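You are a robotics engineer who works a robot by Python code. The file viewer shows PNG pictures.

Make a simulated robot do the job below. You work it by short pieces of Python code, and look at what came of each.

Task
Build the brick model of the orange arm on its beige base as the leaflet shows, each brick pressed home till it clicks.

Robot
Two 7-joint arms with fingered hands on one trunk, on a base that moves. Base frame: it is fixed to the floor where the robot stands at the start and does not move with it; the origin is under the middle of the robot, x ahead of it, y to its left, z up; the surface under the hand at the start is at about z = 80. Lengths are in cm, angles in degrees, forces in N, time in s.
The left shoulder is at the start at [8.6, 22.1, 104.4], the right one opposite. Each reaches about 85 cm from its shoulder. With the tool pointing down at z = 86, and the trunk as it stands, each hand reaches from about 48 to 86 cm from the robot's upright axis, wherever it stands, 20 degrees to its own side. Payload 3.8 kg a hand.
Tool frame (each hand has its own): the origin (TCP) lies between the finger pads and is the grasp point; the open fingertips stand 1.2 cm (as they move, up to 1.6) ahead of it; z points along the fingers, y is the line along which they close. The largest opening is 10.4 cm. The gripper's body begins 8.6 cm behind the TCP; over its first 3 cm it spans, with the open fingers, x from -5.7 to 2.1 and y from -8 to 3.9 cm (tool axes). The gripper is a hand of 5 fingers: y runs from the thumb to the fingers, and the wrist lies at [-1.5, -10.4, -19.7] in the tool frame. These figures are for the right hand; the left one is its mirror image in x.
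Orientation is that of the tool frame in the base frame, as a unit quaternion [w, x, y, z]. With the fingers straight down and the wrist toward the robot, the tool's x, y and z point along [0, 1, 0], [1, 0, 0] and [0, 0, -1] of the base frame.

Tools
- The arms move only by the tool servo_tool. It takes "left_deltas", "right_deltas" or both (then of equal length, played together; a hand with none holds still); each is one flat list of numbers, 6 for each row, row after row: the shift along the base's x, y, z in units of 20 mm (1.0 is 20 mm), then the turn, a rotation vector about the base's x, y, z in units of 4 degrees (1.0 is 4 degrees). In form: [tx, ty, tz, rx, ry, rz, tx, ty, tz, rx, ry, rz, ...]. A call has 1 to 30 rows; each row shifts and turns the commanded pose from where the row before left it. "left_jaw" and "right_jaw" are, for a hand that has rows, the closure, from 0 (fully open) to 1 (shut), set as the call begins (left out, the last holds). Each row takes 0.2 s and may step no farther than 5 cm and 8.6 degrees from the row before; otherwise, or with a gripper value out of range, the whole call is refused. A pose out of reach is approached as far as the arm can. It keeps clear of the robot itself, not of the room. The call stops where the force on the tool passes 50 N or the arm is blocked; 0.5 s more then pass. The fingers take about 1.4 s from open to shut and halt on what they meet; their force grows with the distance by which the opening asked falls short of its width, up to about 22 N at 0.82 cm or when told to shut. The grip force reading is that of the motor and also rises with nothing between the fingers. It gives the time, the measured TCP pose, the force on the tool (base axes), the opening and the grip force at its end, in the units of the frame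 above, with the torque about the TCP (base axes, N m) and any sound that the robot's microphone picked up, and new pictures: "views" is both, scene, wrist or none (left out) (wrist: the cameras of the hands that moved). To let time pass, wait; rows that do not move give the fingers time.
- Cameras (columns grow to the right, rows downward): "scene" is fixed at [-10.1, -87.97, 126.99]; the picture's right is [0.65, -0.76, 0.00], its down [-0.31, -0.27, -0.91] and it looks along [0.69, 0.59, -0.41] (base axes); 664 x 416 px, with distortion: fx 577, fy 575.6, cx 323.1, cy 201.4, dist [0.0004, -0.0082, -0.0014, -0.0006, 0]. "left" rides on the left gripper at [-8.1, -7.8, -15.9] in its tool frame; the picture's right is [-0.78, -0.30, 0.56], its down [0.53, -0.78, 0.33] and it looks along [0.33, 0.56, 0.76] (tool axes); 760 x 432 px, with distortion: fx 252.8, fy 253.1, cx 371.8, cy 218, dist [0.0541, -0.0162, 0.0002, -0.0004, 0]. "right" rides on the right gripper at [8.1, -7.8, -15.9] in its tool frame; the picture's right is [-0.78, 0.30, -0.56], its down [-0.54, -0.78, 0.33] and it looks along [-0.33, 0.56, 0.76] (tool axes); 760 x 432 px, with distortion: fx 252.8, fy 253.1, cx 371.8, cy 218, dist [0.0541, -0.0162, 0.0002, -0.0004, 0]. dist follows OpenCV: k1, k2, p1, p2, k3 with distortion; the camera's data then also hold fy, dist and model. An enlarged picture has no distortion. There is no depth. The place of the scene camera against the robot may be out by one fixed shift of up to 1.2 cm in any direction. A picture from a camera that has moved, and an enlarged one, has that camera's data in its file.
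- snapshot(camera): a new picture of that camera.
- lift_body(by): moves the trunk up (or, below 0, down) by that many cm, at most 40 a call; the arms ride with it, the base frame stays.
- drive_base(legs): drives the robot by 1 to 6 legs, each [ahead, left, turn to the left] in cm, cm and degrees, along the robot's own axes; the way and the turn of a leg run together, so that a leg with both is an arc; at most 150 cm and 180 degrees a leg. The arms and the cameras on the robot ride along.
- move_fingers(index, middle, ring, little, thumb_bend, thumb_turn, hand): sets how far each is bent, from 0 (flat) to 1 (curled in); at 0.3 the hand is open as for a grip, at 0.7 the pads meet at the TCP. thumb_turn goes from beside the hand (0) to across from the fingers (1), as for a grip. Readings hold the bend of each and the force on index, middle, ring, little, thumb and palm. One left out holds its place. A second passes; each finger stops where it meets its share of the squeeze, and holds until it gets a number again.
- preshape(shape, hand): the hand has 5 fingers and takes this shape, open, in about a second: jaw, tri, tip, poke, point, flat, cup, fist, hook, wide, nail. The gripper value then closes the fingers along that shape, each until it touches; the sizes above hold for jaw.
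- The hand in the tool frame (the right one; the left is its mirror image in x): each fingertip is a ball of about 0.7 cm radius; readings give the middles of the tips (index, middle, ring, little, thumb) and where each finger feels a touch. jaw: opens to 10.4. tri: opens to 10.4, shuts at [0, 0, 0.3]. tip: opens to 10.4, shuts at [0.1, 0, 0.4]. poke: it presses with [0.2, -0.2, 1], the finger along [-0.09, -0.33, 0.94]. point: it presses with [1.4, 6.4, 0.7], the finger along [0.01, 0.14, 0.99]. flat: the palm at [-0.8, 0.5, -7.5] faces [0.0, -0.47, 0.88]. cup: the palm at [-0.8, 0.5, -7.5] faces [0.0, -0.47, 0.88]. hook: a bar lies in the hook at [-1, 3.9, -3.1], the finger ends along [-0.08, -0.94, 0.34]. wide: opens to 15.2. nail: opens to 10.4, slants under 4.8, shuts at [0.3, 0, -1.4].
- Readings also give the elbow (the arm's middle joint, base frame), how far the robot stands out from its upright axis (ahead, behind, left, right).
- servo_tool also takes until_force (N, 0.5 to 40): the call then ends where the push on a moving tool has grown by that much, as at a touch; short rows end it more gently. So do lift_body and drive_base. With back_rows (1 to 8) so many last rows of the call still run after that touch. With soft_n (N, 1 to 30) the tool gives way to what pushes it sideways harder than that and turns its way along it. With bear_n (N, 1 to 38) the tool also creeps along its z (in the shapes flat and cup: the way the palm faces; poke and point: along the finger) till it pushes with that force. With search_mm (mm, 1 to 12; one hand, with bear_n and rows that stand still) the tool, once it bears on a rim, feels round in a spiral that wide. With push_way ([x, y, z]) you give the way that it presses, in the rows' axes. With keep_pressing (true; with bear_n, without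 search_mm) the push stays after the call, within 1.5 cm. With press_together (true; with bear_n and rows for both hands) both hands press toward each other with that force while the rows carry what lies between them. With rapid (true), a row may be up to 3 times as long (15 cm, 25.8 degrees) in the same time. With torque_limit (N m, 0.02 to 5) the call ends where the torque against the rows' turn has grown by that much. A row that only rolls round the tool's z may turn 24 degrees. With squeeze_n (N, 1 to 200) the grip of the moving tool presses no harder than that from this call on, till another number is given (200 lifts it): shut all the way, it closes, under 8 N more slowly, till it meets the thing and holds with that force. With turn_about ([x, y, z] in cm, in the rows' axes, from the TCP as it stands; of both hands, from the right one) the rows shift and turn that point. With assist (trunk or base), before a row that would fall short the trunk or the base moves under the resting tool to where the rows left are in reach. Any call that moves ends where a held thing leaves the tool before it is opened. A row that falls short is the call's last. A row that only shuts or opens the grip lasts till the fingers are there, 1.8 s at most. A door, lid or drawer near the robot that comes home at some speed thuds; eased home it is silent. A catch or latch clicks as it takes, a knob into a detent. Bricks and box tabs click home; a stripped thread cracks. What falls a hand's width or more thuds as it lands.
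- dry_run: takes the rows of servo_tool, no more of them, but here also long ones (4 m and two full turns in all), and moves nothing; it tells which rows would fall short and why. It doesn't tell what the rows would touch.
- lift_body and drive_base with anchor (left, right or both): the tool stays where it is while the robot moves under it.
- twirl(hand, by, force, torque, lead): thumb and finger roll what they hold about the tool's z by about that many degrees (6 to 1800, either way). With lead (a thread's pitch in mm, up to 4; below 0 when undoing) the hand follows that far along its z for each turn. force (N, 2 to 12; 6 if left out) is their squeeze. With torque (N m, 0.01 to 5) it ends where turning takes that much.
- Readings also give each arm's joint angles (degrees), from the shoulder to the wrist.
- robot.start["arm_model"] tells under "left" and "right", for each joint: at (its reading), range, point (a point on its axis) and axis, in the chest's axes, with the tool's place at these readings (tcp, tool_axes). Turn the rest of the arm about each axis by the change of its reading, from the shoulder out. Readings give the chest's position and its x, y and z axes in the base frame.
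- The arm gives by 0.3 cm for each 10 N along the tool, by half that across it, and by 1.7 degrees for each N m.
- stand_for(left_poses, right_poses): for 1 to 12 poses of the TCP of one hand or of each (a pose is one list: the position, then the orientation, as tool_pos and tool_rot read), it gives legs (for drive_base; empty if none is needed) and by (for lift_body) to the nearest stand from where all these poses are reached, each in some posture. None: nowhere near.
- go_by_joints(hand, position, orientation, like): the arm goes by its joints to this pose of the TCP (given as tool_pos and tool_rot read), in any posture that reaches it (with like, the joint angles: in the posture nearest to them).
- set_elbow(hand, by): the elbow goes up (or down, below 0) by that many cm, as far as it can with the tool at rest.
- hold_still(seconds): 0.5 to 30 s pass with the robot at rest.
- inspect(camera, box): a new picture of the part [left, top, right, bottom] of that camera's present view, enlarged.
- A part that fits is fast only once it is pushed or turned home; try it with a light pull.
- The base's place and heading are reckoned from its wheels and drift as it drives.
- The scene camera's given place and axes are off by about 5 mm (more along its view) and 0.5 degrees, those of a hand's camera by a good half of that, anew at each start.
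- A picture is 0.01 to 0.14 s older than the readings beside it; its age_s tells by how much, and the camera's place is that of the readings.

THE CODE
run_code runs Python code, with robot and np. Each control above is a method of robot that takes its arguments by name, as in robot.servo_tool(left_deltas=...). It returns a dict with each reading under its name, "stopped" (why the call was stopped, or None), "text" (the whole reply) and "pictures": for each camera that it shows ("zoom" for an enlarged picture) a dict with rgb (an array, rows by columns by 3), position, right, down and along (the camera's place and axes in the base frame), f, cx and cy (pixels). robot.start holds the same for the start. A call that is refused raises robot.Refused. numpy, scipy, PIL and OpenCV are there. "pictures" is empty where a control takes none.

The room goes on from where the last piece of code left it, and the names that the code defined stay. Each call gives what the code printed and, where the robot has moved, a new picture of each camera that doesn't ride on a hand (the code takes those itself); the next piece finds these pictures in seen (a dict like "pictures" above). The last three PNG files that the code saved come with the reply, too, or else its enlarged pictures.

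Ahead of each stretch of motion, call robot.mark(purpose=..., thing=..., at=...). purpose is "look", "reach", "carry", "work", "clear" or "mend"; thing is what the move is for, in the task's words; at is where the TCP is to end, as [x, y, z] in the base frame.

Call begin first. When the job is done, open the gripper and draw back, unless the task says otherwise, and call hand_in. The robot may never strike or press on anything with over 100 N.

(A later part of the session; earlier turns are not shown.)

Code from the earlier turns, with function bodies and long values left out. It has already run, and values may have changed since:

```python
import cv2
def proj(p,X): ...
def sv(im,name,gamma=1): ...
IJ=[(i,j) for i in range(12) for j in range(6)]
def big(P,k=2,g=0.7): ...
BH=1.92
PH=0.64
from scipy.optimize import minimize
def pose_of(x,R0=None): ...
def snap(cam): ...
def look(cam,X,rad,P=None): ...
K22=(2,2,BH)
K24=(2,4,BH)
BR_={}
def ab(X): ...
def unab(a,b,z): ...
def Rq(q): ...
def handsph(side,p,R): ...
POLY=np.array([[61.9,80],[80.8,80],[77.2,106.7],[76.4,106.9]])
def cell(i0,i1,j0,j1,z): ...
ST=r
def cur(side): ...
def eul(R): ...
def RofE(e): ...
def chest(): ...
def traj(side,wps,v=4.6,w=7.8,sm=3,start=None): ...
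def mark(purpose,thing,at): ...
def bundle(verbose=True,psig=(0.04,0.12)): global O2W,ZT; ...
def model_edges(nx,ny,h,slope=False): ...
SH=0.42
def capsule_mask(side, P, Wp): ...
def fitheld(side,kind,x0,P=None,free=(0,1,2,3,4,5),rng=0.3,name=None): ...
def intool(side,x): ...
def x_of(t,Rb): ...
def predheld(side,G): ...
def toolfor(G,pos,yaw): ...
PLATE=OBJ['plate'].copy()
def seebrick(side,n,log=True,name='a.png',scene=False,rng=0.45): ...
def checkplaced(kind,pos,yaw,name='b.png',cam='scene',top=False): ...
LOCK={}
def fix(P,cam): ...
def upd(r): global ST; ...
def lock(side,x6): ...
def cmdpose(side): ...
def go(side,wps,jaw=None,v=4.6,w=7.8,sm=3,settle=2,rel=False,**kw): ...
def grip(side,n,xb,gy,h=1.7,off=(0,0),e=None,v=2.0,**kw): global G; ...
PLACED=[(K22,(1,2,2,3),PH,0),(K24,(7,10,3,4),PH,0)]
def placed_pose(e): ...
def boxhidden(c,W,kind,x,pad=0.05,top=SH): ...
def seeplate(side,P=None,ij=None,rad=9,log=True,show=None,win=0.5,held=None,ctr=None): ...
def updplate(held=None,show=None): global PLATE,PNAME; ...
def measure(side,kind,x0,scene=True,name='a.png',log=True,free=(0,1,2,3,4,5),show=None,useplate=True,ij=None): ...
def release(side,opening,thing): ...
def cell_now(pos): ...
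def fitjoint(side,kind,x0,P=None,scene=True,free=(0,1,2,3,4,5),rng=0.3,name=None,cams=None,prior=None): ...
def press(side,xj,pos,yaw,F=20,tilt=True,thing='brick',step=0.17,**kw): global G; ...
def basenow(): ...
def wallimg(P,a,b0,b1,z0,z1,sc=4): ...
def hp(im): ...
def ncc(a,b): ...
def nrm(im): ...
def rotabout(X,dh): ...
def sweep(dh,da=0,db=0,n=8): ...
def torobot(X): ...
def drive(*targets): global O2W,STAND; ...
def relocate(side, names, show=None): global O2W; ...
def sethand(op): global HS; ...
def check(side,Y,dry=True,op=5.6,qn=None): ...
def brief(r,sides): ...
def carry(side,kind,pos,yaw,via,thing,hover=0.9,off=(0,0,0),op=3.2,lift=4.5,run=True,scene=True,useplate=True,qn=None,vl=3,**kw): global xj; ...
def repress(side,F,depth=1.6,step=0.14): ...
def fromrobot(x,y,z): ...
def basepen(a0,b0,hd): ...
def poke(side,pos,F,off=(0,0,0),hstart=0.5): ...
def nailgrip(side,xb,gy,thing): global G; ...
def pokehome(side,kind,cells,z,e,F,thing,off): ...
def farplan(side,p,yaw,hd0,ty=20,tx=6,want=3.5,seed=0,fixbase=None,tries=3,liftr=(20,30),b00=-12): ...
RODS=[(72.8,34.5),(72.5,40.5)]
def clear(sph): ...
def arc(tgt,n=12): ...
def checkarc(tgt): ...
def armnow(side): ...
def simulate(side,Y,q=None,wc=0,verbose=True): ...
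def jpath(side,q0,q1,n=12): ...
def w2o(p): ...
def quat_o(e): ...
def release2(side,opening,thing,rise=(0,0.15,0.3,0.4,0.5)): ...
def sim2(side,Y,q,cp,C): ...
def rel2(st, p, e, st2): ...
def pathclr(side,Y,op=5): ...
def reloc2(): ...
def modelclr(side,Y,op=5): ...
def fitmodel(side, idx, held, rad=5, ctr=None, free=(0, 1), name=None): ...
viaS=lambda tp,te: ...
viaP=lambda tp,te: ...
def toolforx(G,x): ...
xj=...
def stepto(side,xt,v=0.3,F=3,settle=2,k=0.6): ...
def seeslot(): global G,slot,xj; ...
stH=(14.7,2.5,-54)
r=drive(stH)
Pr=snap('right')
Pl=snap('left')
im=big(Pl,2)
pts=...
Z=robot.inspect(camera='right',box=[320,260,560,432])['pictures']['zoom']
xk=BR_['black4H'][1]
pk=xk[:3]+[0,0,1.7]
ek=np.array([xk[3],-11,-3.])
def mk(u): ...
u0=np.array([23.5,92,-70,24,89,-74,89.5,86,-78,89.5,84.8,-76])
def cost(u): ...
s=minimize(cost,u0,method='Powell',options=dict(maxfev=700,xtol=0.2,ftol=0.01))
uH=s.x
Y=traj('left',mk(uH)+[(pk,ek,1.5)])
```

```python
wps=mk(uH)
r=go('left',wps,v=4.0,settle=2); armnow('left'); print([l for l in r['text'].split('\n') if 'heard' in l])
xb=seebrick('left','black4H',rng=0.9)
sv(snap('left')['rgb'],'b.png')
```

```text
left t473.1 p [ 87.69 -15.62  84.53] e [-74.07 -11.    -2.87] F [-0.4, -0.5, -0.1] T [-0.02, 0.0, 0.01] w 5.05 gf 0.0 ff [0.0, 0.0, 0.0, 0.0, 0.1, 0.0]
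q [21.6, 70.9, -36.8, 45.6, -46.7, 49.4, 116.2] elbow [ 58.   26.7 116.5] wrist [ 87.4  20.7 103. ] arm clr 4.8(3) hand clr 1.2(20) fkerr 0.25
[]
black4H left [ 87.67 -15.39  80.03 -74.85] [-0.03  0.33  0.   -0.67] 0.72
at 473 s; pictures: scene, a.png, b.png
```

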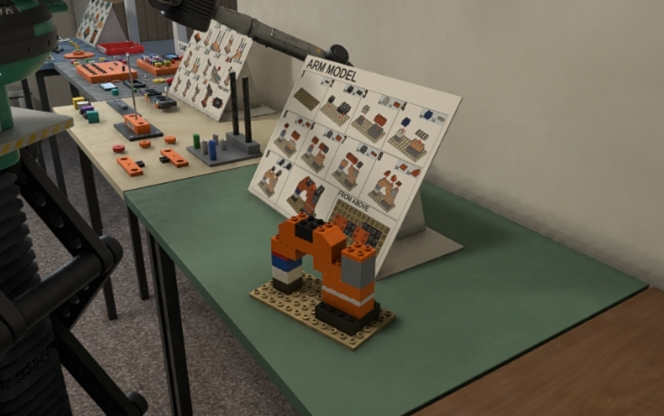

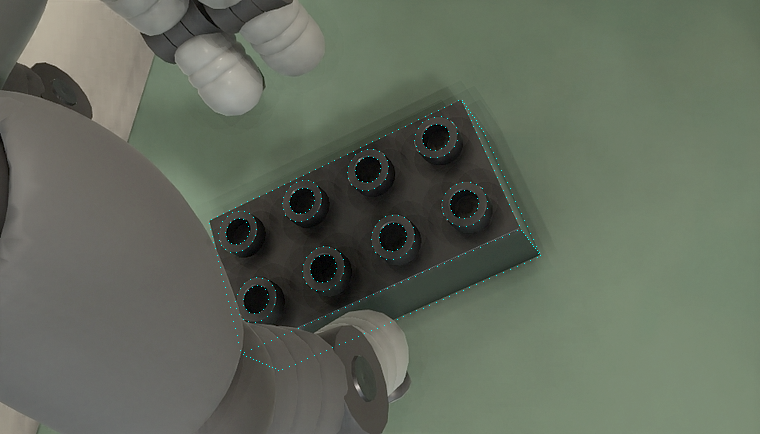

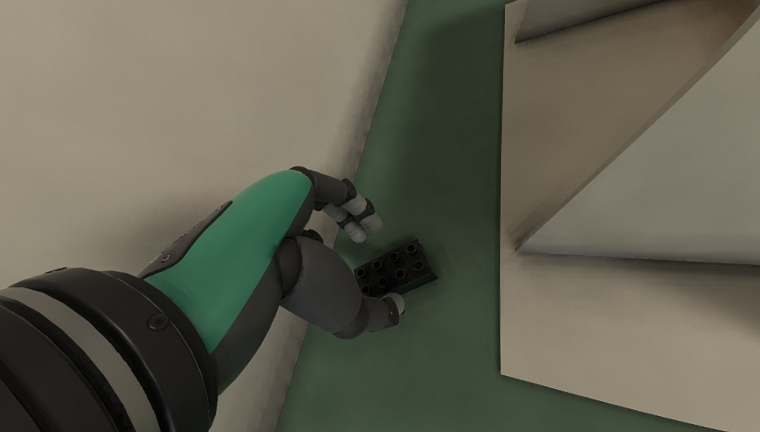

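```python
ek=np.array([xb[3],-11,-3.])
r=grip('left','black4H',xb,ek[0],h=1.75,off=(0,0.1),e=ek,v=1.3); armnow('left')
xh,s=fitjoint('left',K24,np.r_[xb,0,0],scene=False,name='a.png'); print(xh,s)
GL=G=intool('left',xh); print(G[0])
p,R=cur('left'); Rb,tb=pose_of(xh); print('touch in brick frame',[np.round(Rb.T@(R@np.array(t)+p-tb),2) for t in r['left_touch'] if t is not None])
u=uH
out=[(p+[0,0,1.6],eul(R)+[-2,0,0],1.6),(unab(89.6,11,84.6),[-82,-11,-3],2.5),(unab(86.3,17,85.8),[-83,-11,-3],3.5),(unab(83,25.5,89.3),[-75,-11,-3]),(unab(72,22.3,98),[-70,-11,-3])]
pos=cell(9,10,1,4,3*PH+5*BH); tp,te=toolfor(G,pos+[0,0,SH+0.9],PLATE[3]-90); print(tp,te)
for name,V in dict(a=[(unab(63,19,97),[-70,-11,-3]),(unab(60,5,96),[-72,-11,-3]),(unab(60,-10,98),[-80,-11,-3])],
                   b=[(unab(63,20,94),[-65,-11,-3]),(unab(58,8,88),[-60,-11,-3]),(unab(58,-10,92),[-70,-11,-3]),(unab(56,-21,98),[-85,-11,-3])],
                   c=[(unab(66,19,102),[-70,-11,-3]),(unab(66,5,103),[-75,-11,-3]),(unab(62,-12,101),[-82,-11,-3])],
                   d=[(unab(66,19,102),[-60,-11,-3]),(unab(66,5,103),[-50,-11,-3]),(unab(62,-15,101),[-60,-11,-3])]).items():
    Y=traj('left',out+V+[(tp+[0,0,2.6],te,3.8),(tp,te,1.5),(tp-[0,0,2],te,1)]); o=simulate('left',Y,verbose=False); hc=pathclr('left',Y,3.2)
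    print(name,len(Y),'hand %.1f arm %.1f err %.1f maxq4 %d'%(hc.min(),min(a[1] for a in o),max(a[2] for a in o),max(a[3][3] for a in o)),np.round(o[-1][3]),np.round(o[-1][4])); check('left',Y,op=3.2)
```

```text
left t474.7 p [ 87.75 -15.49  81.71] e [-74.65 -10.99  -2.92] F [-0.3, -0.1, -0.4] T [0.01, 0.03, 0.02] w 5.05 gf 0.0 ff [0.0, 0.1, 0.0, 0.0, 0.0, 0.0]
left t476.2 p [ 87.75 -15.48  81.73] e [-74.65 -10.99  -2.92] F [1.0, -0.1, 0.3] T [0.02, -0.03, -0.02] w 2.78 gf 22.1 ff [2.8, 3.6, 0.1, 0.0, 6.5, 0.0]
[[-0.9, 2.19, 0.32], [0.93, 2.12, 0.4], [2.49, -0.69, -5.61], [3.66, -0.81, -6.34], [0.03, -2.07, 0.24]] [[-0.91, 1.61, 0.43], [0.8, 1.6, 0.27], None, None, [-0.03, -1.52, 0.29]]
G [ 0.27 -0.19  1.67]
q [25.2, 65.4, -37.2, 37.4, -48.3, 51.7, 111.3] elbow [ 58.   24.7 114.6] wrist [ 87.5  20.9 100.4] arm clr 4.4(3) hand clr 2.6(20) fkerr 0.30
[ 87.7  -15.35  80.1  -72.7    0.41  -0.7 ] [0.67]
[ 0.3  -0.22  1.59]
touch in brick frame [array([ 1.72, -1.  ,  1.48]), array([1.77, 0.7 , 1.29]), array([-1.38, -0.01,  1.27])]
[ 41.53 -48.54  94.5 ] [-91.43 -11.77  -3.13]
a 32 hand 2.4 arm 4.3 err 0.0 maxq4 137 [ 48.  37. -57.  94.  51. -53.  26.] [ 57.   9. 110.]
rows 31 hand clr 2.4 at row 2 sph 20; arm clr 4.2 at 0; ikerr 0.0; q_end [ 42.  33. -48.  94.  47. -57.  21.] elbow [ 55.   9. 108.]
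every row is in reach
b 33 hand 2.4 arm 4.3 err 0.0 maxq4 137 [  99.   37. -125.   94.   64.  -21.   58.] [ 61.   5. 128.]
rows 32 hand clr 2.4 at row 2 sph 20; arm clr 4.2 at 0; ikerr 4.5; q_end [-64. 145.  36. 103.  46. -12.  86.] elbow [ 60.   5. 134.]
every row is in reach
c 32 hand 2.4 arm 4.3 err 3.8 maxq4 130 [-65. 146.  37. 102.  48. -12.  85.] [ 60.   5. 134.]
rows 31 hand clr 2.4 at row 2 sph 20; arm clr 4.2 at 0; ikerr 4.5; q_end [-64. 145.  36. 103.  46. -12.  86.] elbow [ 60.   5. 134.]
every row is in reach
d 32 hand 2.4 arm 4.3 err 0.0 maxq4 140 [ 51.  39. -61.  94.  52. -51.  28.] [ 58.   9. 111.]
rows 31 hand clr 2.4 at row 2 sph 20; arm clr 4.2 at 0; ikerr 0.0; q_end [ 44.  35. -51.  94.  49. -56.  23.] elbow [ 56.   9. 109.]
every row is in reach
at 476 s; pictures: scene, a.png
```

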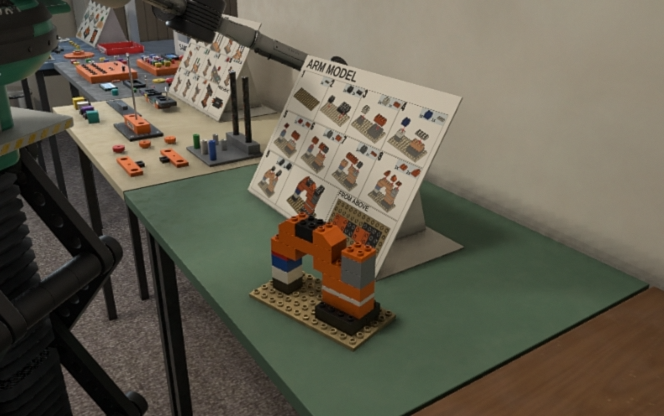

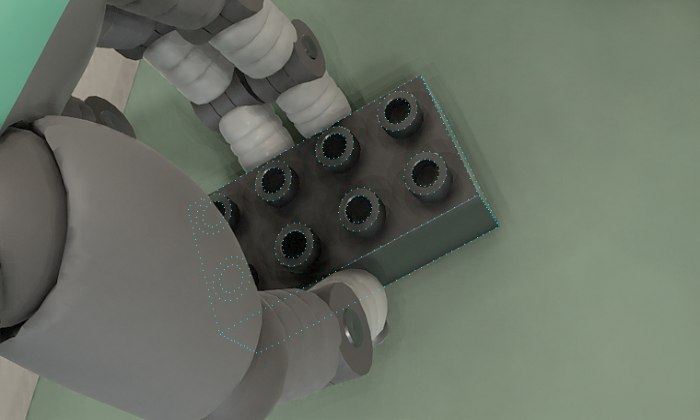

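```python
mark('carry','black 2x4 brick',tp-[0,0,SH+0.9])
r=go('left',out+[(unab(64,19.5,97.5),[-70,-11,-3])],v=4.2,settle=0); armnow('left'); print([l for l in r['text'].split('\n') if 'heard' in l])
xh,s=fitjoint('left',K24,predheld('left',G),scene=False,name='a.png'); print(xh,predheld('left',G),s)
if s[0]>0.6: G=intool('left',xh)
LOCK.clear(); updplate(); pos=cell(9,10,1,4,3*PH+5*BH)
viaK=lambda tp,te:[(unab(60,5,96),[-72,-11,-3]),(unab(60,-10,98),[-80,-11,-3]),(tp+[1.5,9,3.4],te+[3,0,0])]
tp,te=toolfor(G,pos+[0,0,SH+0.9],PLATE[3]-90); Y=traj('left',viaK(tp,te)+[(tp+[0,0,2.2],te,3.8),(tp,te,1.5)]); o=simulate('left',Y); print(modelclr('left',Y,3.2)); print(np.round(Y[:,:3],1)[-7:])
carry('left',K24,pos,PLATE[3]-90,viaK,'black 2x4 brick',lift=0,run=False)
```

```text
left t479.6 p [66.83  1.97 97.55] e [-70.31 -11.1   -3.2 ] F [-0.1, -0.3, 0.0] T [-0.01, 0.03, 0.0] w 2.52 gf 22.2 ff [9.6, 11.7, 0.0, 0.1, 21.2, 0.0]
q [6.6, 139.2, -84.2, 122.6, 55.1, 40.9, 45.4] elbow [ 49.   28.7 146.4] wrist [ 61.7  32.  116.2] arm clr 18.6(0) hand clr 4.5(6) fkerr 0.23
[]
[ 66.77   1.75  95.94 -68.83  -1.5    1.01] [ 66.77   2.08  95.92 -68.36   0.16  -0.65] [0.68]
plate scene 29 / 31 0.17 [ 41.42 -42.04  80.06   0.44  -0.03  -0.01]
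plate moved [-0.02 -0.03  0.   -0.05]
plate scene 28 / 31 0.16 [ 41.44 -42.02  80.05   0.45  -0.02  -0.01]
z 97.4 clr 18.8 err 0.0 [  7. 139. -83. 125.  56.  38.  44.] [ 49.  29. 146.]
z 96.6 clr 18.9 err 0.0 [ 13. 137. -75. 133.  64.  24.  39.] [ 49.  30. 145.]
z 96.5 clr 17.3 err 0.0 [ 10. 131. -59. 138.  98.  11.  11.] [ 51.  30. 143.]
z 97.5 clr 17.1 err 0.0 [-14. 136. -29. 135. 122.  14.   3.] [ 55.  21. 145.]
z 98.0 clr 18.4 err 0.0 [-28. 146.  -8. 130. 138.  16.   0.] [ 55.  13. 145.]
z 97.9 clr 19.4 err 1.2 [-39. 146.   9. 123. 163.  12. -23.] [ 57.  10. 143.]
z 97.4 clr 17.7 err 3.2 [-52. 146.  23. 111. 163.   6. -26.] [ 59.   7. 139.]
z 95.8 clr 15.4 err 4.2 [-62. 146.  32. 100. 163.   3. -30.] [ 60.   5. 135.]
z 94.5 clr 14.9 err 4.4 [-65. 146.  33.  99. 163.   3. -31.] [ 60.   5. 134.]
z 94.5 clr 14.9 err 4.4 [-65. 146.  33.  99. 163.   3. -31.] [ 60.   5. 134.]
[41.  39.5 36.6 32.2 28.  23.9 20.3 16.6 13.   9.3  6.1  4.2  3.3  2.9  2.3  1.3  0.7  0.3]
[[ 45.9 -36.1  97.9]
 [ 43.8 -39.5  97.7]
 [ 42.5 -43.   97.4]
 [ 42.  -45.9  96.7]
 [ 41.7 -47.7  95.8]
 [ 41.6 -48.3  95. ]
 [ 41.6 -48.3  94.5]]
hover [ 41.57 -48.29  94.49] [-91.1   -9.64  -2.13]
rows 17 hand clr 3.4 at row 2 sph 9; arm clr 10.5 at 12; ikerr 0.0; q_end [ 47.  36. -53.  96.  48. -60.  26.] elbow [ 57.   9. 110.]
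every row is in reach
NOT RUN
at 480 s; pictures: scene, a.png
```

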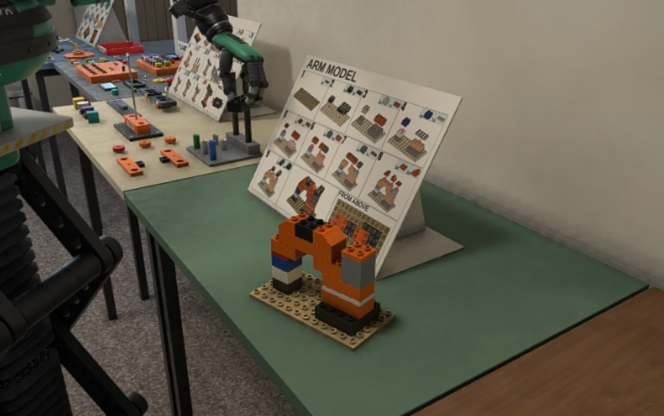

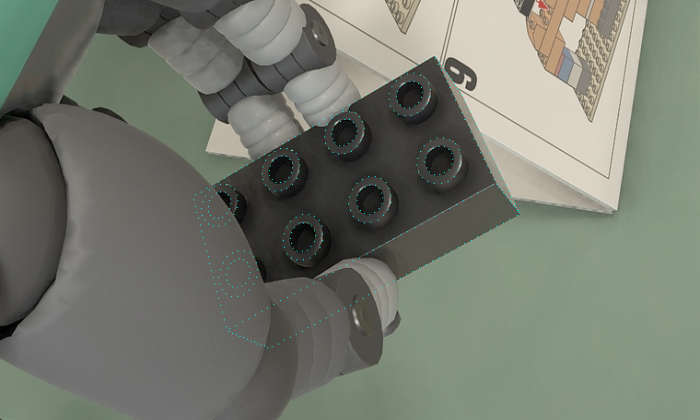

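```python
q0=np.array(ST['left_joint angles'],float); cp,C=chest(); rs=np.random.RandomState(1); res=[]
for a1,z1,y1,ty1 in [(60,96,-72,-11),(58,92,-72,-11),(58,90,-60,-11),(60,94,-90,-11),(58,92,-90,-5),(60,96,-50,-11),(60,98,-35,-11),(56,94,-72,-20),(60,94,-72,0),(60,92,-45,0),(57,88,-75,-11),(62,100,-40,-5)]:
    V=[(unab(a1,6,z1),[y1,ty1,-3]),(unab(a1,-10,max(z1,95)+1),[(y1-85)/2,(ty1-10)/2,-3]),(tp+[1.5,9,3.4],te+[3,0,0])]
    Y=traj('left',V+[(tp+[0,0,2.2],te,3.8),(tp,te,1.5)]); o=sim2('left',Y,q0,cp,C); hc=pathclr('left',Y,3.2).min()
    print(a1,z1,y1,ty1,len(Y),'hand %.1f err %.1f maxq4 %d'%(hc,max(a[2] for a in o),max(a[3][3] for a in o)),np.round(o[-1][3]),np.round(o[-1][4]),'q6 path',np.round([a[3][5] for a in o][:10]))
```

```text
60 96 -72 -11 18 hand 3.5 err 4.4 maxq4 138 [-65. 146.  33.  99. 163.   3. -31.] [ 60.   5. 134.] q6 path [38. 33. 24. 12. 13. 16. 17. 18. 17. 15.]
58 92 -72 -11 18 hand 3.4 err 4.4 maxq4 138 [-65. 146.  33.  99. 163.   3. -31.] [ 60.   5. 134.] q6 path [38. 32. 22.  9. 16. 18. 19. 19. 19. 17.]
58 90 -60 -11 19 hand 3.2 err 4.4 maxq4 140 [-65. 146.  33.  99. 163.   3. -31.] [ 60.   5. 134.] q6 path [37. 30. 19. 23. 27. 28. 26. 24. 23. 21.]
60 94 -90 -11 18 hand 3.0 err 2.4 maxq4 130 [-65. 146.  40. 101.  60. -17.  72.] [ 60.   5. 134.] q6 path [ 39.  36.  30.  24.  18.  10.   2.  -7. -14. -19.]
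58 92 -90 -5 18 hand 3.4 err 0.0 maxq4 136 [ 53.  39. -60.  96.  51. -56.  30.] [ 58.   9. 112.] q6 path [ 38.  33.  25.  15.   5.  -6. -15. -26. -36. -46.]
60 96 -50 -11 18 hand 3.8 err 4.4 maxq4 142 [-65. 146.  33.  99. 163.   3. -31.] [ 60.   5. 134.] q6 path [37. 28. 23. 27. 28. 29. 27. 25. 21. 18.]
60 98 -35 -11 19 hand 4.2 err 4.4 maxq4 142 [-65. 146.  33.  99. 163.   3. -31.] [ 60.   5. 134.] q6 path [38. 30. 21. 24. 27. 27. 28. 29. 27. 23.]
56 94 -72 -20 18 hand 4.0 err 4.4 maxq4 139 [-65. 146.  33.  99. 163.   3. -31.] [ 60.   5. 134.] q6 path [39. 36. 30. 23. 13. 13. 17. 20. 21. 17.]
60 94 -72 0 18 hand 3.5 err 0.0 maxq4 141 [ 76.  43. -90.  96.  59. -43.  42.] [ 61.   8. 120.] q6 path [ 37.  28.   6. -14. -23. -29. -34. -37. -41. -44.]
60 92 -45 0 19 hand 3.5 err 1.8 maxq4 142 [  95.   40. -115.   96.   64.  -31.   52.] [ 61.   6. 126.] q6 path [ 36.  24. -12. -31. -42. -48. -50. -49. -48. -46.]
57 88 -75 -11 19 hand 2.9 err 4.4 maxq4 137 [-65. 146.  33.  99. 163.   3. -31.] [ 60.   5. 134.] q6 path [38. 33. 24. 15. 15. 17. 17. 18. 18. 18.]
62 100 -40 -5 19 hand 4.1 err 4.4 maxq4 142 [-65. 146.  33.  99. 163.   3. -31.] [ 60.   5. 134.] q6 path [37. 29. 21. 22. 21. 22. 23. 22. 19. 18.]
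at 480 s; pictures: none, as the robot has not moved
```

```python
best=None
for a1,z1,y1,ty1,tx1 in [(58,92,-90,-5,-3),(58,93,-90,0,-3),(58,93,-98,0,-3),(58,93,-90,4,-3),(58,93,-90,0,4),(58,93,-90,0,-8),(57,91,-95,-2,0)]:
    V=[(unab(a1,6,z1),[y1,ty1,tx1]),(unab(a1,-10,96),[(y1-90)/2,(ty1-10)/2,-3]),(tp+[1.5,9,3.4],te)]
    Y=traj('left',V+[(tp+[0,0,2.2],te,3.8),(tp,te,1.5)]); errs=[]
    for k in range(5):
        o=sim2('left',Y,q0+(rs.randn(7)*5 if k else 0),cp,C); errs.append(round(max(a[2] for a in o),1))
        if k==0: o0=o
    print(a1,z1,y1,ty1,tx1,len(Y),'hand %.1f arm %.1f'%(pathclr('left',Y,3.2).min(),min(a[1] for a in o0)),errs,'maxq4',round(max(a[3][3] for a in o0)),np.round(o0[-1][3]),np.round(o0[-1][4]),np.round([a[3][4] for a in o0][:9]))
```

```text
58 92 -90 -5 -3 18 hand 3.4 arm 10.5 [np.float64(0.0), np.float64(0.0), np.float64(0.0), np.float64(0.0), np.float64(0.0)] maxq4 136 [ 49.  37. -56.  96.  49. -58.  28.] [ 57.   9. 111.] [55. 56. 57. 59. 60. 61. 65. 65. 63.]
58 93 -90 0 -3 18 hand 3.7 arm 10.8 [np.float64(0.0), np.float64(0.0), np.float64(0.0), np.float64(0.0), np.float64(0.0)] maxq4 139 [ 59.  41. -69.  96.  54. -52.  34.] [ 59.   9. 114.] [56. 57. 59. 61. 57. 56. 59. 60. 59.]
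58 93 -98 0 -3 19 hand 3.7 arm 10.7 [np.float64(0.0), np.float64(0.0), np.float64(0.0), np.float64(0.0), np.float64(0.0)] maxq4 137 [ 45.  34. -49.  96.  47. -61.  25.] [ 56.   9. 109.] [55. 55. 55. 54. 55. 56. 60. 65. 66.]
58 93 -90 4 -3 18 hand 3.8 arm 14.9 [np.float64(4.4), np.float64(4.4), np.float64(0.0), np.float64(4.4), np.float64(0.0)] maxq4 141 [-65. 146.  33.  99. 163.   3. -31.] [ 60.   5. 134.] [ 56.  58.  61.  93. 118. 130. 139. 145. 151.]
58 93 -90 0 4 18 hand 3.5 arm 10.5 [np.float64(0.0), np.float64(0.0), np.float64(0.0), np.float64(0.0), np.float64(0.0)] maxq4 139 [ 50.  37. -57.  96.  50. -58.  28.] [ 57.   9. 111.] [55. 56. 58. 57. 55. 57. 59. 60. 59.]
58 93 -90 0 -8 18 hand 3.8 arm 14.9 [np.float64(4.4), np.float64(4.4), np.float64(0.0), np.float64(0.0), np.float64(4.4)] maxq4 139 [-65. 146.  33.  99. 163.   3. -31.] [ 60.   5. 134.] [ 56.  57.  61.  65.  97. 119. 132. 140. 146.]
57 91 -95 -2 0 18 hand 3.5 arm 10.5 [np.float64(0.0), np.float64(0.0), np.float64(0.0), np.float64(0.0), np.float64(0.0)] maxq4 137 [ 50.  37. -56.  96.  49. -58.  28.] [ 57.   9. 111.] [55. 55. 56. 56. 56. 58. 62. 63. 62.]
at 480 s; pictures: none, as the robot has not moved
```

```python
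V=[(unab(57.5,6,92),[-96,-4,0]),(unab(57.5,-11,96.3),[-93,-7,-2])]
if check('left',traj('left',V+[(tp+[1.5,9,3.4],te),(tp+[0,0,2.2],te,3.8),(tp,te,1.5)]),op=3.2):
    r=go('left',V,settle=0); armnow('left')
    via2=lambda tp,te:[(tp+[1.5,9,3.4],te)]
    Y=traj('left',via2(tp,te)+[(tp+[0,0,2.2],te,3.8),(tp,te,1.5),(tp-[0,0,2.5],te,1)]); o=simulate('left',Y,verbose=False); print(max(a[2] for a in o),np.round(o[-1][3]))
    if not r['stopped'] and max(a[2] for a in o)<0.2:
        r=carry('left',K24,pos,PLATE[3]-90,via2,'black 2x4 brick',lift=0)
```

```text
rows 17 hand clr 3.4 at row 2 sph 9; arm clr 15.8 at 4; ikerr 3.1; q_end [-64. 145.  40. 103.  59. -16.  73.] elbow [ 60.   5. 134.]
every row is in reach
left t482.0 p [ 52.81 -25.91  96.37] e [-93.19  -6.74  -1.72] F [-0.4, -0.5, -0.3] T [0.01, 0.04, 0.01] w 2.52 gf 22.2 ff [9.6, 11.6, 0.0, 0.0, 21.3, 0.0]
q [-14.0, 111.2, -13.0, 130.3, 68.9, -15.7, 33.8] elbow [ 58.   27.1 134.9] wrist [ 59.2   0.5 115.5] arm clr 16.3(0) hand clr 7.7(9) fkerr 0.12
3.944190440513918 [-65. 146.  37. 102.  49. -15.  83.]
at 482 s; pictures: scene
```

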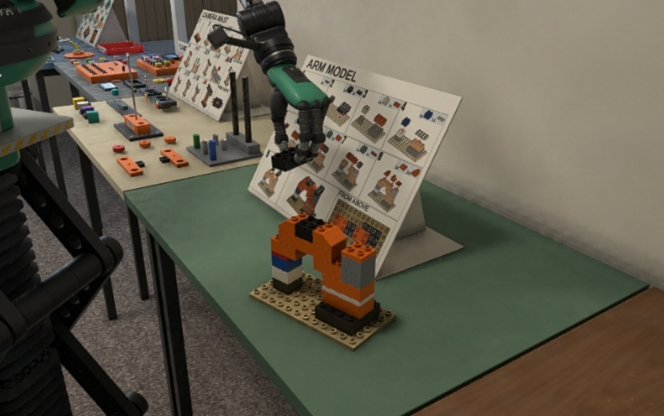

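```python
r=upd(robot.set_elbow(hand='left',by=-16)); brief(r,['left']); armnow('left')
Y=traj('left',via2(tp,te)+[(tp+[0,0,2.2],te,3.8),(tp,te,1.5),(tp-[0,0,2.5],te,1)]); o=simulate('left',Y,verbose=False); print(max(a[2] for a in o),np.round(o[-1][3]),min(a[1] for a in o))
if max(a[2] for a in o)<0.2:
    r=carry('left',K24,pos,PLATE[3]-90,via2,'black 2x4 brick',lift=0)
```

```text
left t484.6 p [ 52.87 -25.88  96.27] e [-93.17  -6.73  -2.06] F [-0.8, 0.4, -0.4] T [-0.02, -0.02, -0.04] w 2.46 gf 21.8 ff [9.2, 11.7, 0.0, 0.0, 21.1, 0.0]
  >> ['left hand out of reach, approached as far as the arm can: row 1']
q [72.9, 93.5, -92.2, 130.3, 71.3, -33.6, 18.3] elbow [ 56.6  31.9 125.8] wrist [ 59.1   0.7 115.5] arm clr 16.1(0) hand clr 7.6(9) fkerr 0.19
0.0007423615483064057 [ 73.  42. -90.  94.  57. -40.  42.] 12.260770981894904
hover [ 41.57 -48.29  94.49] [-91.1   -9.64  -2.13]
rows 10 hand clr 7.6 at row 0 sph 9; arm clr 11.1 at 6; ikerr 0.0; q_end [ 55.  40. -64.  96.  52. -54.  31.] elbow [ 58.   9. 113.]
every row is in reach
cmd-meas [-0.32  0.05  0.12]
left t487.3 p [ 41.59 -48.27  94.34] e [-91.04  -9.88  -2.16] F [0.9, 0.3, -1.2] T [0.03, 0.01, -0.05] w 2.47 gf 22.5 ff [9.7, 10.8, 0.0, 0.0, 20.6, 0.0]
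[74.1, 43.8, -88.1, 96.7, 58.8, -43.3, 41.3] cmd-meas [-0.01  0.01  0.14]
plate scene 28 / 31 0.16 [ 41.44 -42.02  80.05   0.44  -0.02  -0.01]
plate moved [0.01 0.01 0.   0.  ]
plate left 14 / 15 0.06 [ 41.36 -41.84  80.1    0.36   0.11   0.02]
held [ 41.53 -48.4   92.58 -89.35  -0.09   0.36] [0.65 0.59]
pred [ 41.49 -48.43  92.73 -89.51  -0.02   0.23] target [ 41.47 -48.44  91.55] 0.44350195415168203
at 487 s; pictures: scene, a.png
```

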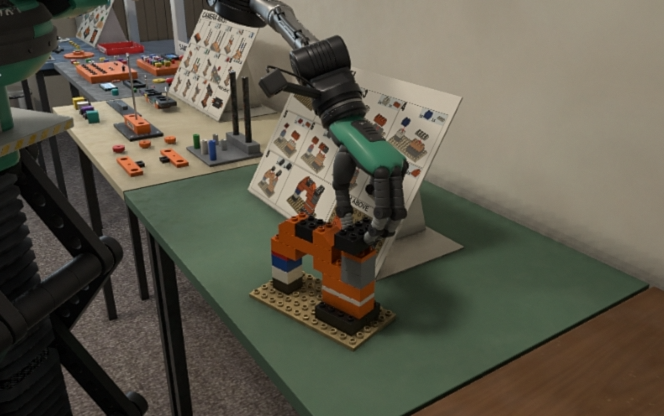

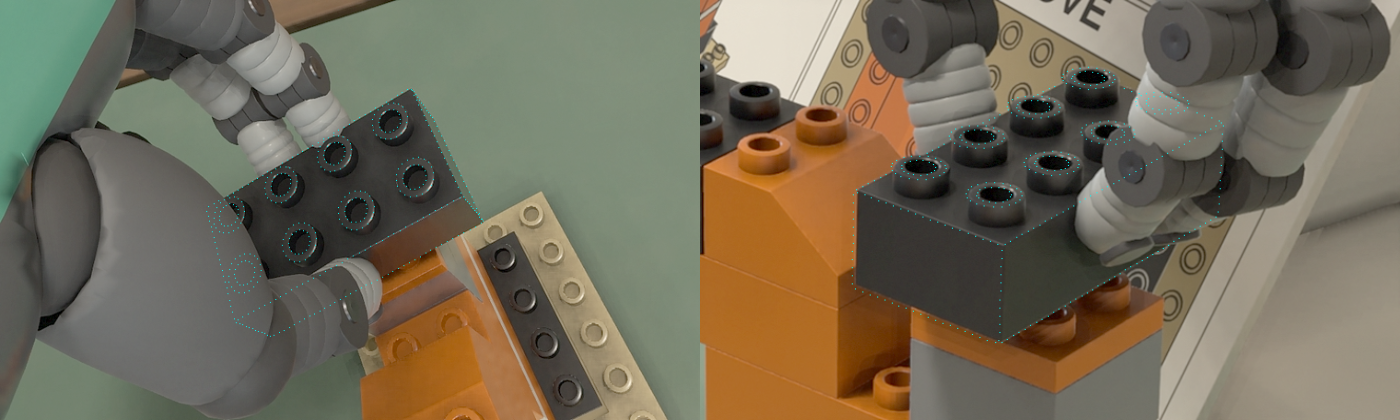

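```python
pos=cell(9,10,1,4,3*PH+5*BH)
d1=fitmodel('left',[15,13,16,12],(K24,xj),ctr=xj[:3]+[0,2,-1],rad=4.5); d2=fitmodel('scene',[15,13,16,9],(K24,xj),ctr=xj[:3]+[0,1,-2],rad=4.5); print(d1,d2,pos)
dd=(d1[0]+d2[0])/2
if np.abs(dd).max()<0.12:
    r=press('left',xj,pos+dd,PLATE[3]-90,F=29,thing='black 2x4 brick')
    Z=look('scene',pos+[0,0,0.3],4.5); sv(big(Z,2),'a.png')
    Z2=look('left',pos+[0,0.5,0.5],4); sv(Z2['rgb'],'b.png')
```

```text
(array([-0.02,  0.06,  0.  ]), np.float64(0.61), [211, 48, 26, 64]) (array([0.04, 0.01, 0.  ]), np.float64(0.69), [115, 116, 93, 89]) [ 41.49 -48.42  91.55]
corr [-0.05  0.01 -1.02] [-0.22  0.36  0.1 ] cmd-meas [-0.01  0.01  0.14]
left t490.7 p [ 41.57 -48.3   93.08] e [-91.24  -9.53  -2.64] F [3.0, 1.3, 19.6] T [0.03, 0.02, -0.02] w 2.56 gf 21.7 ff [10.2, 12.0, 0.0, 0.0, 24.2, 0.0]
  >> ['heard: click']
pred [ 41.52 -48.44  91.32 -89.54  -0.57   0.03] target [ 41.5  -48.39  91.55] CLICK
at 491 s; pictures: scene, a.png, b.png
```

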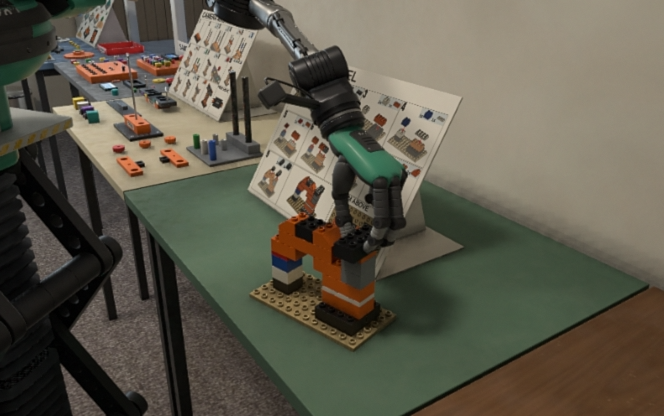

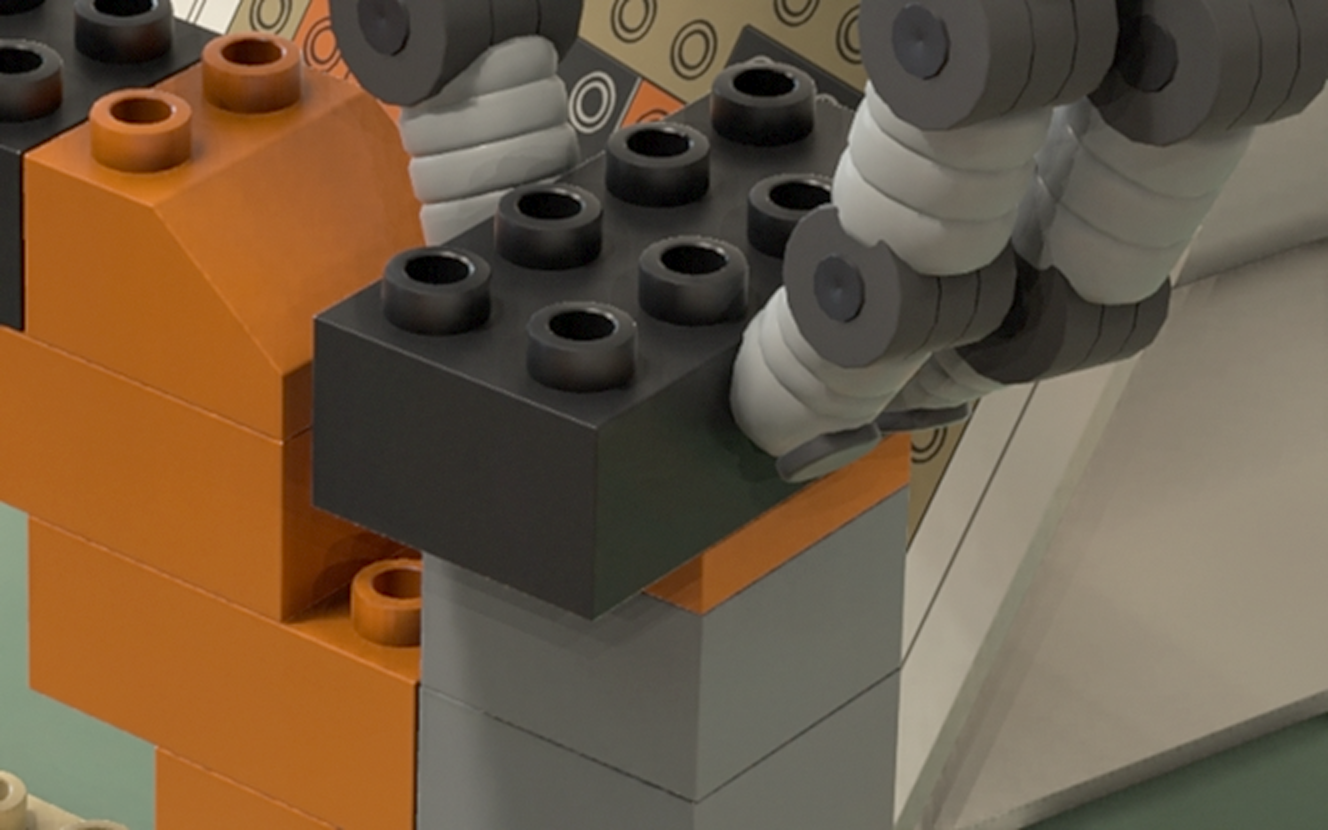

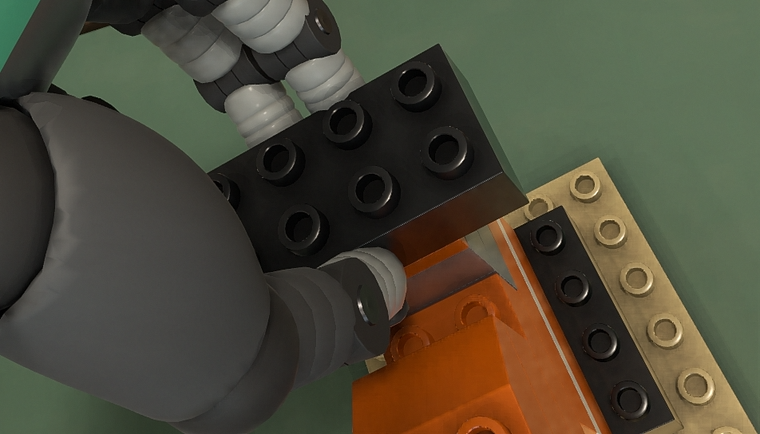

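```python
PLACED.append((K24,(9,10,1,4),3*PH+5*BH,-90))
p,R=cur('left'); e0=eul(R)
w1=[(p+[0,0,5.0],e0,2.5)]; w2=[(np.array([33,-47,109.]),[-85,-4,0])]
Y=traj('left',w1+w2); print(modelclr('left',Y,4.3)); o=simulate('left',Y,verbose=False); print(max(a[2] for a in o),np.round(o[-1][3]))
if check('left',Y,op=5):
    r=release2('left',4.3,'black 2x4 brick',rise=(0,0.2,0.4,0.6,0.8,1.0,1.2))
    mark('clear','finished model',w2[0][0])
    r=go('left',[(cur('left')[0]+[-0.5,0,3],e0)]+w2,jaw=0.0,settle=1); print([l for l in r['text'].split('\n') if 'heard' in l])
LOCK.clear(); updplate()
Z=look('scene',PLATE[:3]+[0,0,6.5],11.5); sv(big(Z,2),'a.png')
Z2=look('left',PLATE[:3]+[0,0,7],12); sv(big(Z2,2),'b.png')
checkplaced(K24,cell(9,10,1,4,3*PH+5*BH),PLATE[3]-90,name='c.png')
```

```text
[-0.6 -0.6  0.7  2.6  5.   7.9 11.  13.3 14.5]
0.0003854633035370286 [ 90.  33. -84. 107.  61. -72.  60.]
rows 8 hand clr 12.0 at row 0 sph 11; arm clr 11.8 at 2; ikerr 0.0; q_end [ 71.  28. -63. 107.  49. -84.  51.] elbow [ 58.   2. 118.]
every row is in reach
cmd-meas [-0.02  0.05 -1.44]
left t491.4 p [ 41.6  -48.33  93.15] e [-91.17  -9.42  -2.06] F [-0.1, -1.2, 1.3] T [-0.05, -0.03, -0.02] w 2.53 gf 22.0 ff [10.0, 11.3, 0.0, 0.1, 20.2, 0.1]
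left t494.1 p [ 41.44 -48.18  97.32] e [-91.07  -9.29  -1.93] F [-0.5, -0.1, -0.4] T [-0.04, -0.05, 0.01] w 4.25 gf 0.0 ff [0.0, 0.0, 0.1, 0.0, 0.1, 0.0]
left t495.6 p [ 33.06 -46.98 108.83] e [-84.92  -3.9   -0.01] F [0.3, -0.8, -0.6] T [-0.05, 0.0, 0.04] w 9.73 gf 0.0 ff [0.0, 0.1, 0.0, 0.0, 0.0, 0.0]
[]
plate scene 30 / 31 0.19 [ 41.37 -41.98  80.07   0.28  -0.02   0.01]
plate moved [-0.07  0.05  0.   -0.16]
plate scene 30 / 31 0.19 [ 41.37 -41.97  80.07   0.28  -0.02   0.01]
placed dz 0.03 score 0.77
at 500 s; pictures: scene, a.png, b.png, c.png
```

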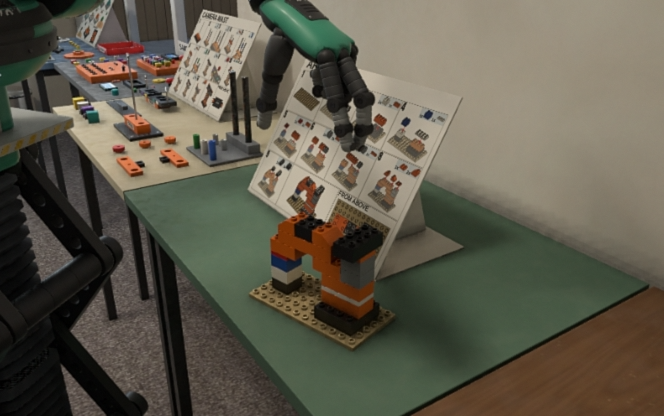

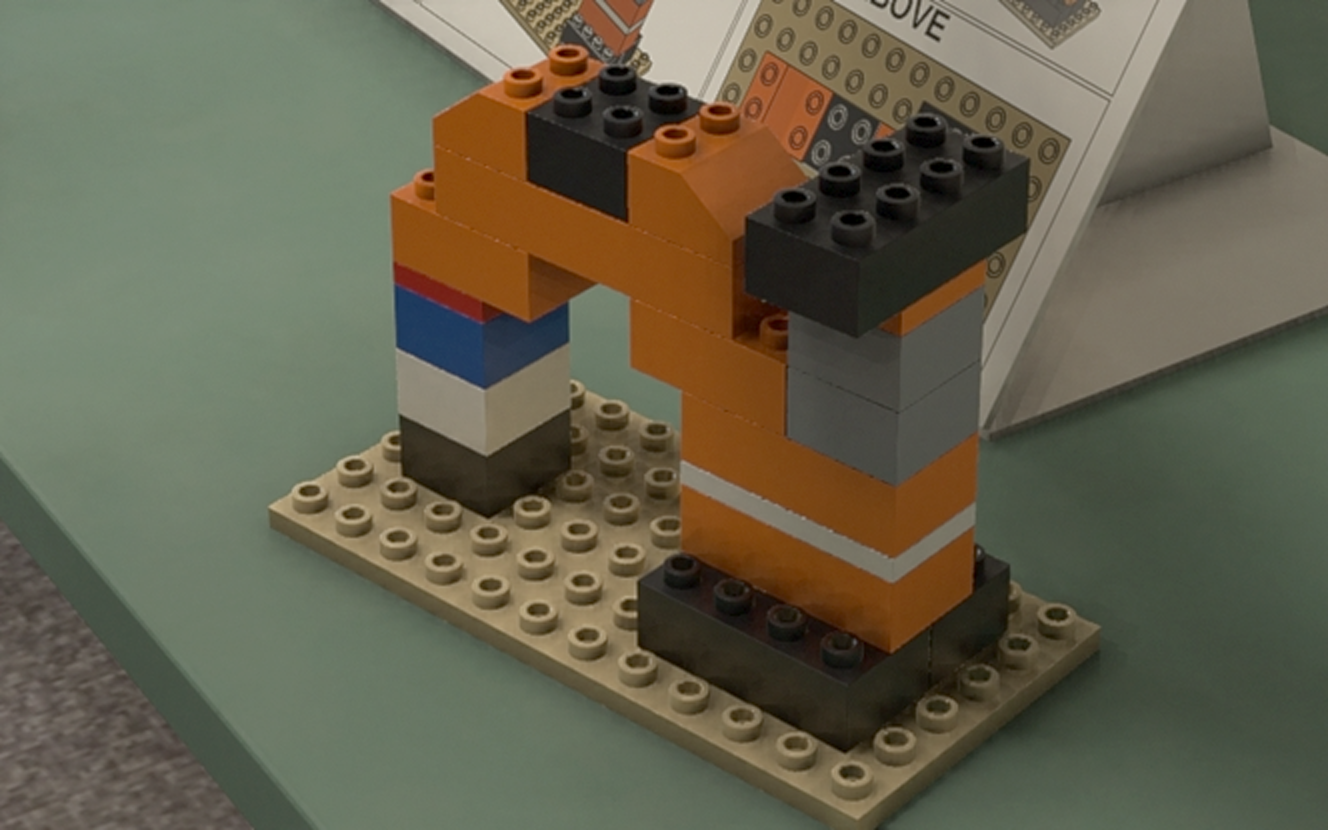

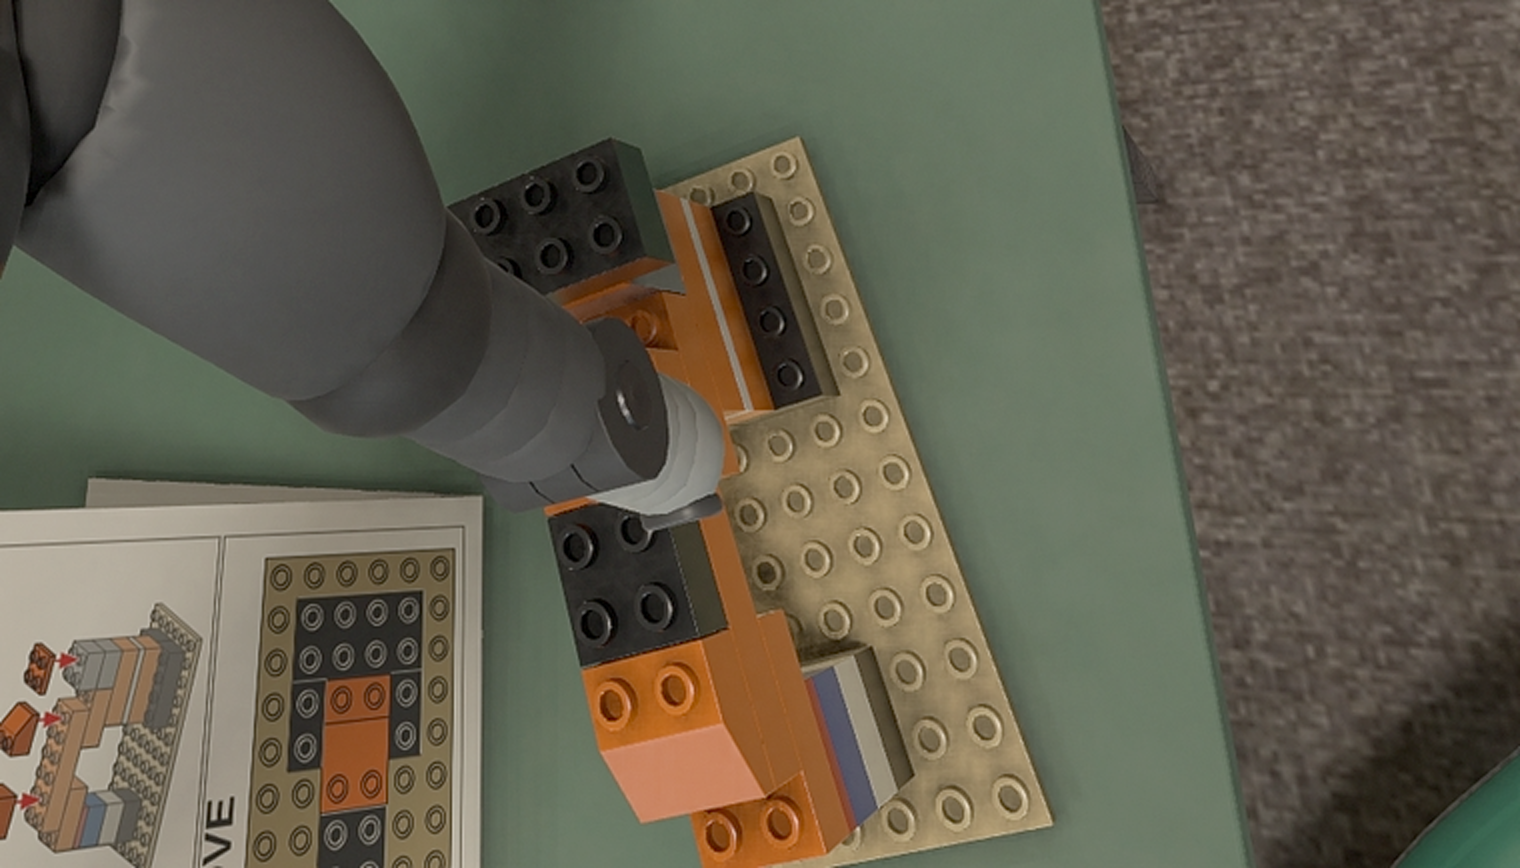

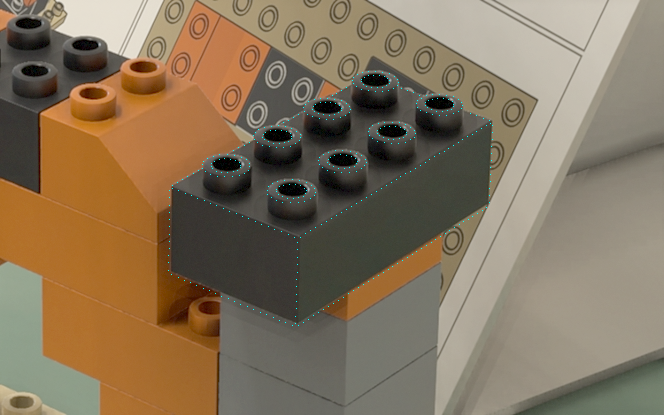

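```python
LOCK.clear(); xs=updplate(); lock('scene',xs)
print(len(PLACED))
for i,pe in enumerate(PLACED):
    x=placed_pose(pe)
    try:
        d,s,n=fitmodel('scene',[i],(K22,np.array([0,0,0,0.])),ctr=x[:3]+[0,0,1],rad=2.5+pe[0][1]*0.7,free=(2,))
        print(i,pe[0],pe[1],'dz %.2f'%d[2],s,n)
    except Exception as ex: print(i,'n/a',ex)
LOCK.clear()
Z=robot.inspect(camera='scene',box=[255,160,345,230])['pictures']['zoom']; sv(big(Z,2),'a.png')
sv(snap('left')['rgb'],'b.png')
print(ST['left_ft_force'],ST['right_ft_force'],ST['left_gripper_width'],ST['right_gripper_width'],PLATE)
```

```text
plate scene 30 / 31 0.19 [ 41.37 -41.97  80.07   0.28  -0.02   0.01]
plate moved [0. 0. 0. 0.]
19
0 (2, 2, 1.92) (1, 2, 2, 3) dz 0.03 0.74 [116]
1 (2, 4, 1.92) (7, 10, 3, 4) dz 0.02 0.59 [82]
2 (2, 4, 1.92) (7, 10, 1, 2) dz -0.01 0.64 [307]
3 (2, 2, 1.92) (1, 2, 2, 3) dz 0.01 0.79 [116]
4 (2, 4, 1.92) (7, 10, 2, 3) dz 0.01 0.77 [156]
5 (2, 2, 1.92) (1, 2, 2, 3) dz 0.00 0.78 [97]
6 (2, 4, 0.64) (7, 10, 2, 3) dz 0.01 0.83 [132]
7 (2, 2, 0.64) (1, 2, 2, 3) dz 0.00 0.76 [53]
8 (2, 4, 1.92) (7, 10, 2, 3) dz 0.02 0.71 [156]
9 (2, 2, 1.92) (9, 10, 2, 3) dz 0.03 0.68 [116]
10 (2, 3, 1.92) (1, 3, 2, 3) dz 0.00 0.73 [124]
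11 (2, 3, 1.92) (6, 8, 2, 3) dz -0.03 0.65 [111]
12 (2, 6, 1.92) (2, 7, 2, 3) dz 0.02 0.69 [159]
13 (2, 2, 1.92) (9, 10, 2, 3) dz 0.04 0.67 [97]
14 (2, 2, 1.92, True) (2, 3, 2, 3) dz -0.03 0.82 [166]
15 (2, 2, 1.92, True) (6, 7, 2, 3) dz -0.04 0.73 [183]
16 (2, 2, 0.64) (9, 10, 2, 3) dz 0.01 0.8 [52]
17 (2, 2, 1.92) (4, 5, 2, 3) dz -0.04 0.81 [247]
18 (2, 4, 1.92) (9, 10, 1, 4) dz -0.00 0.72 [470]
[0.3, -0.8, -0.6] [0.2, 0.1, -0.9] 9.73 4.93 [ 41.37 -41.97  80.03   0.28]
at 512 s; pictures: a.png, b.png
```

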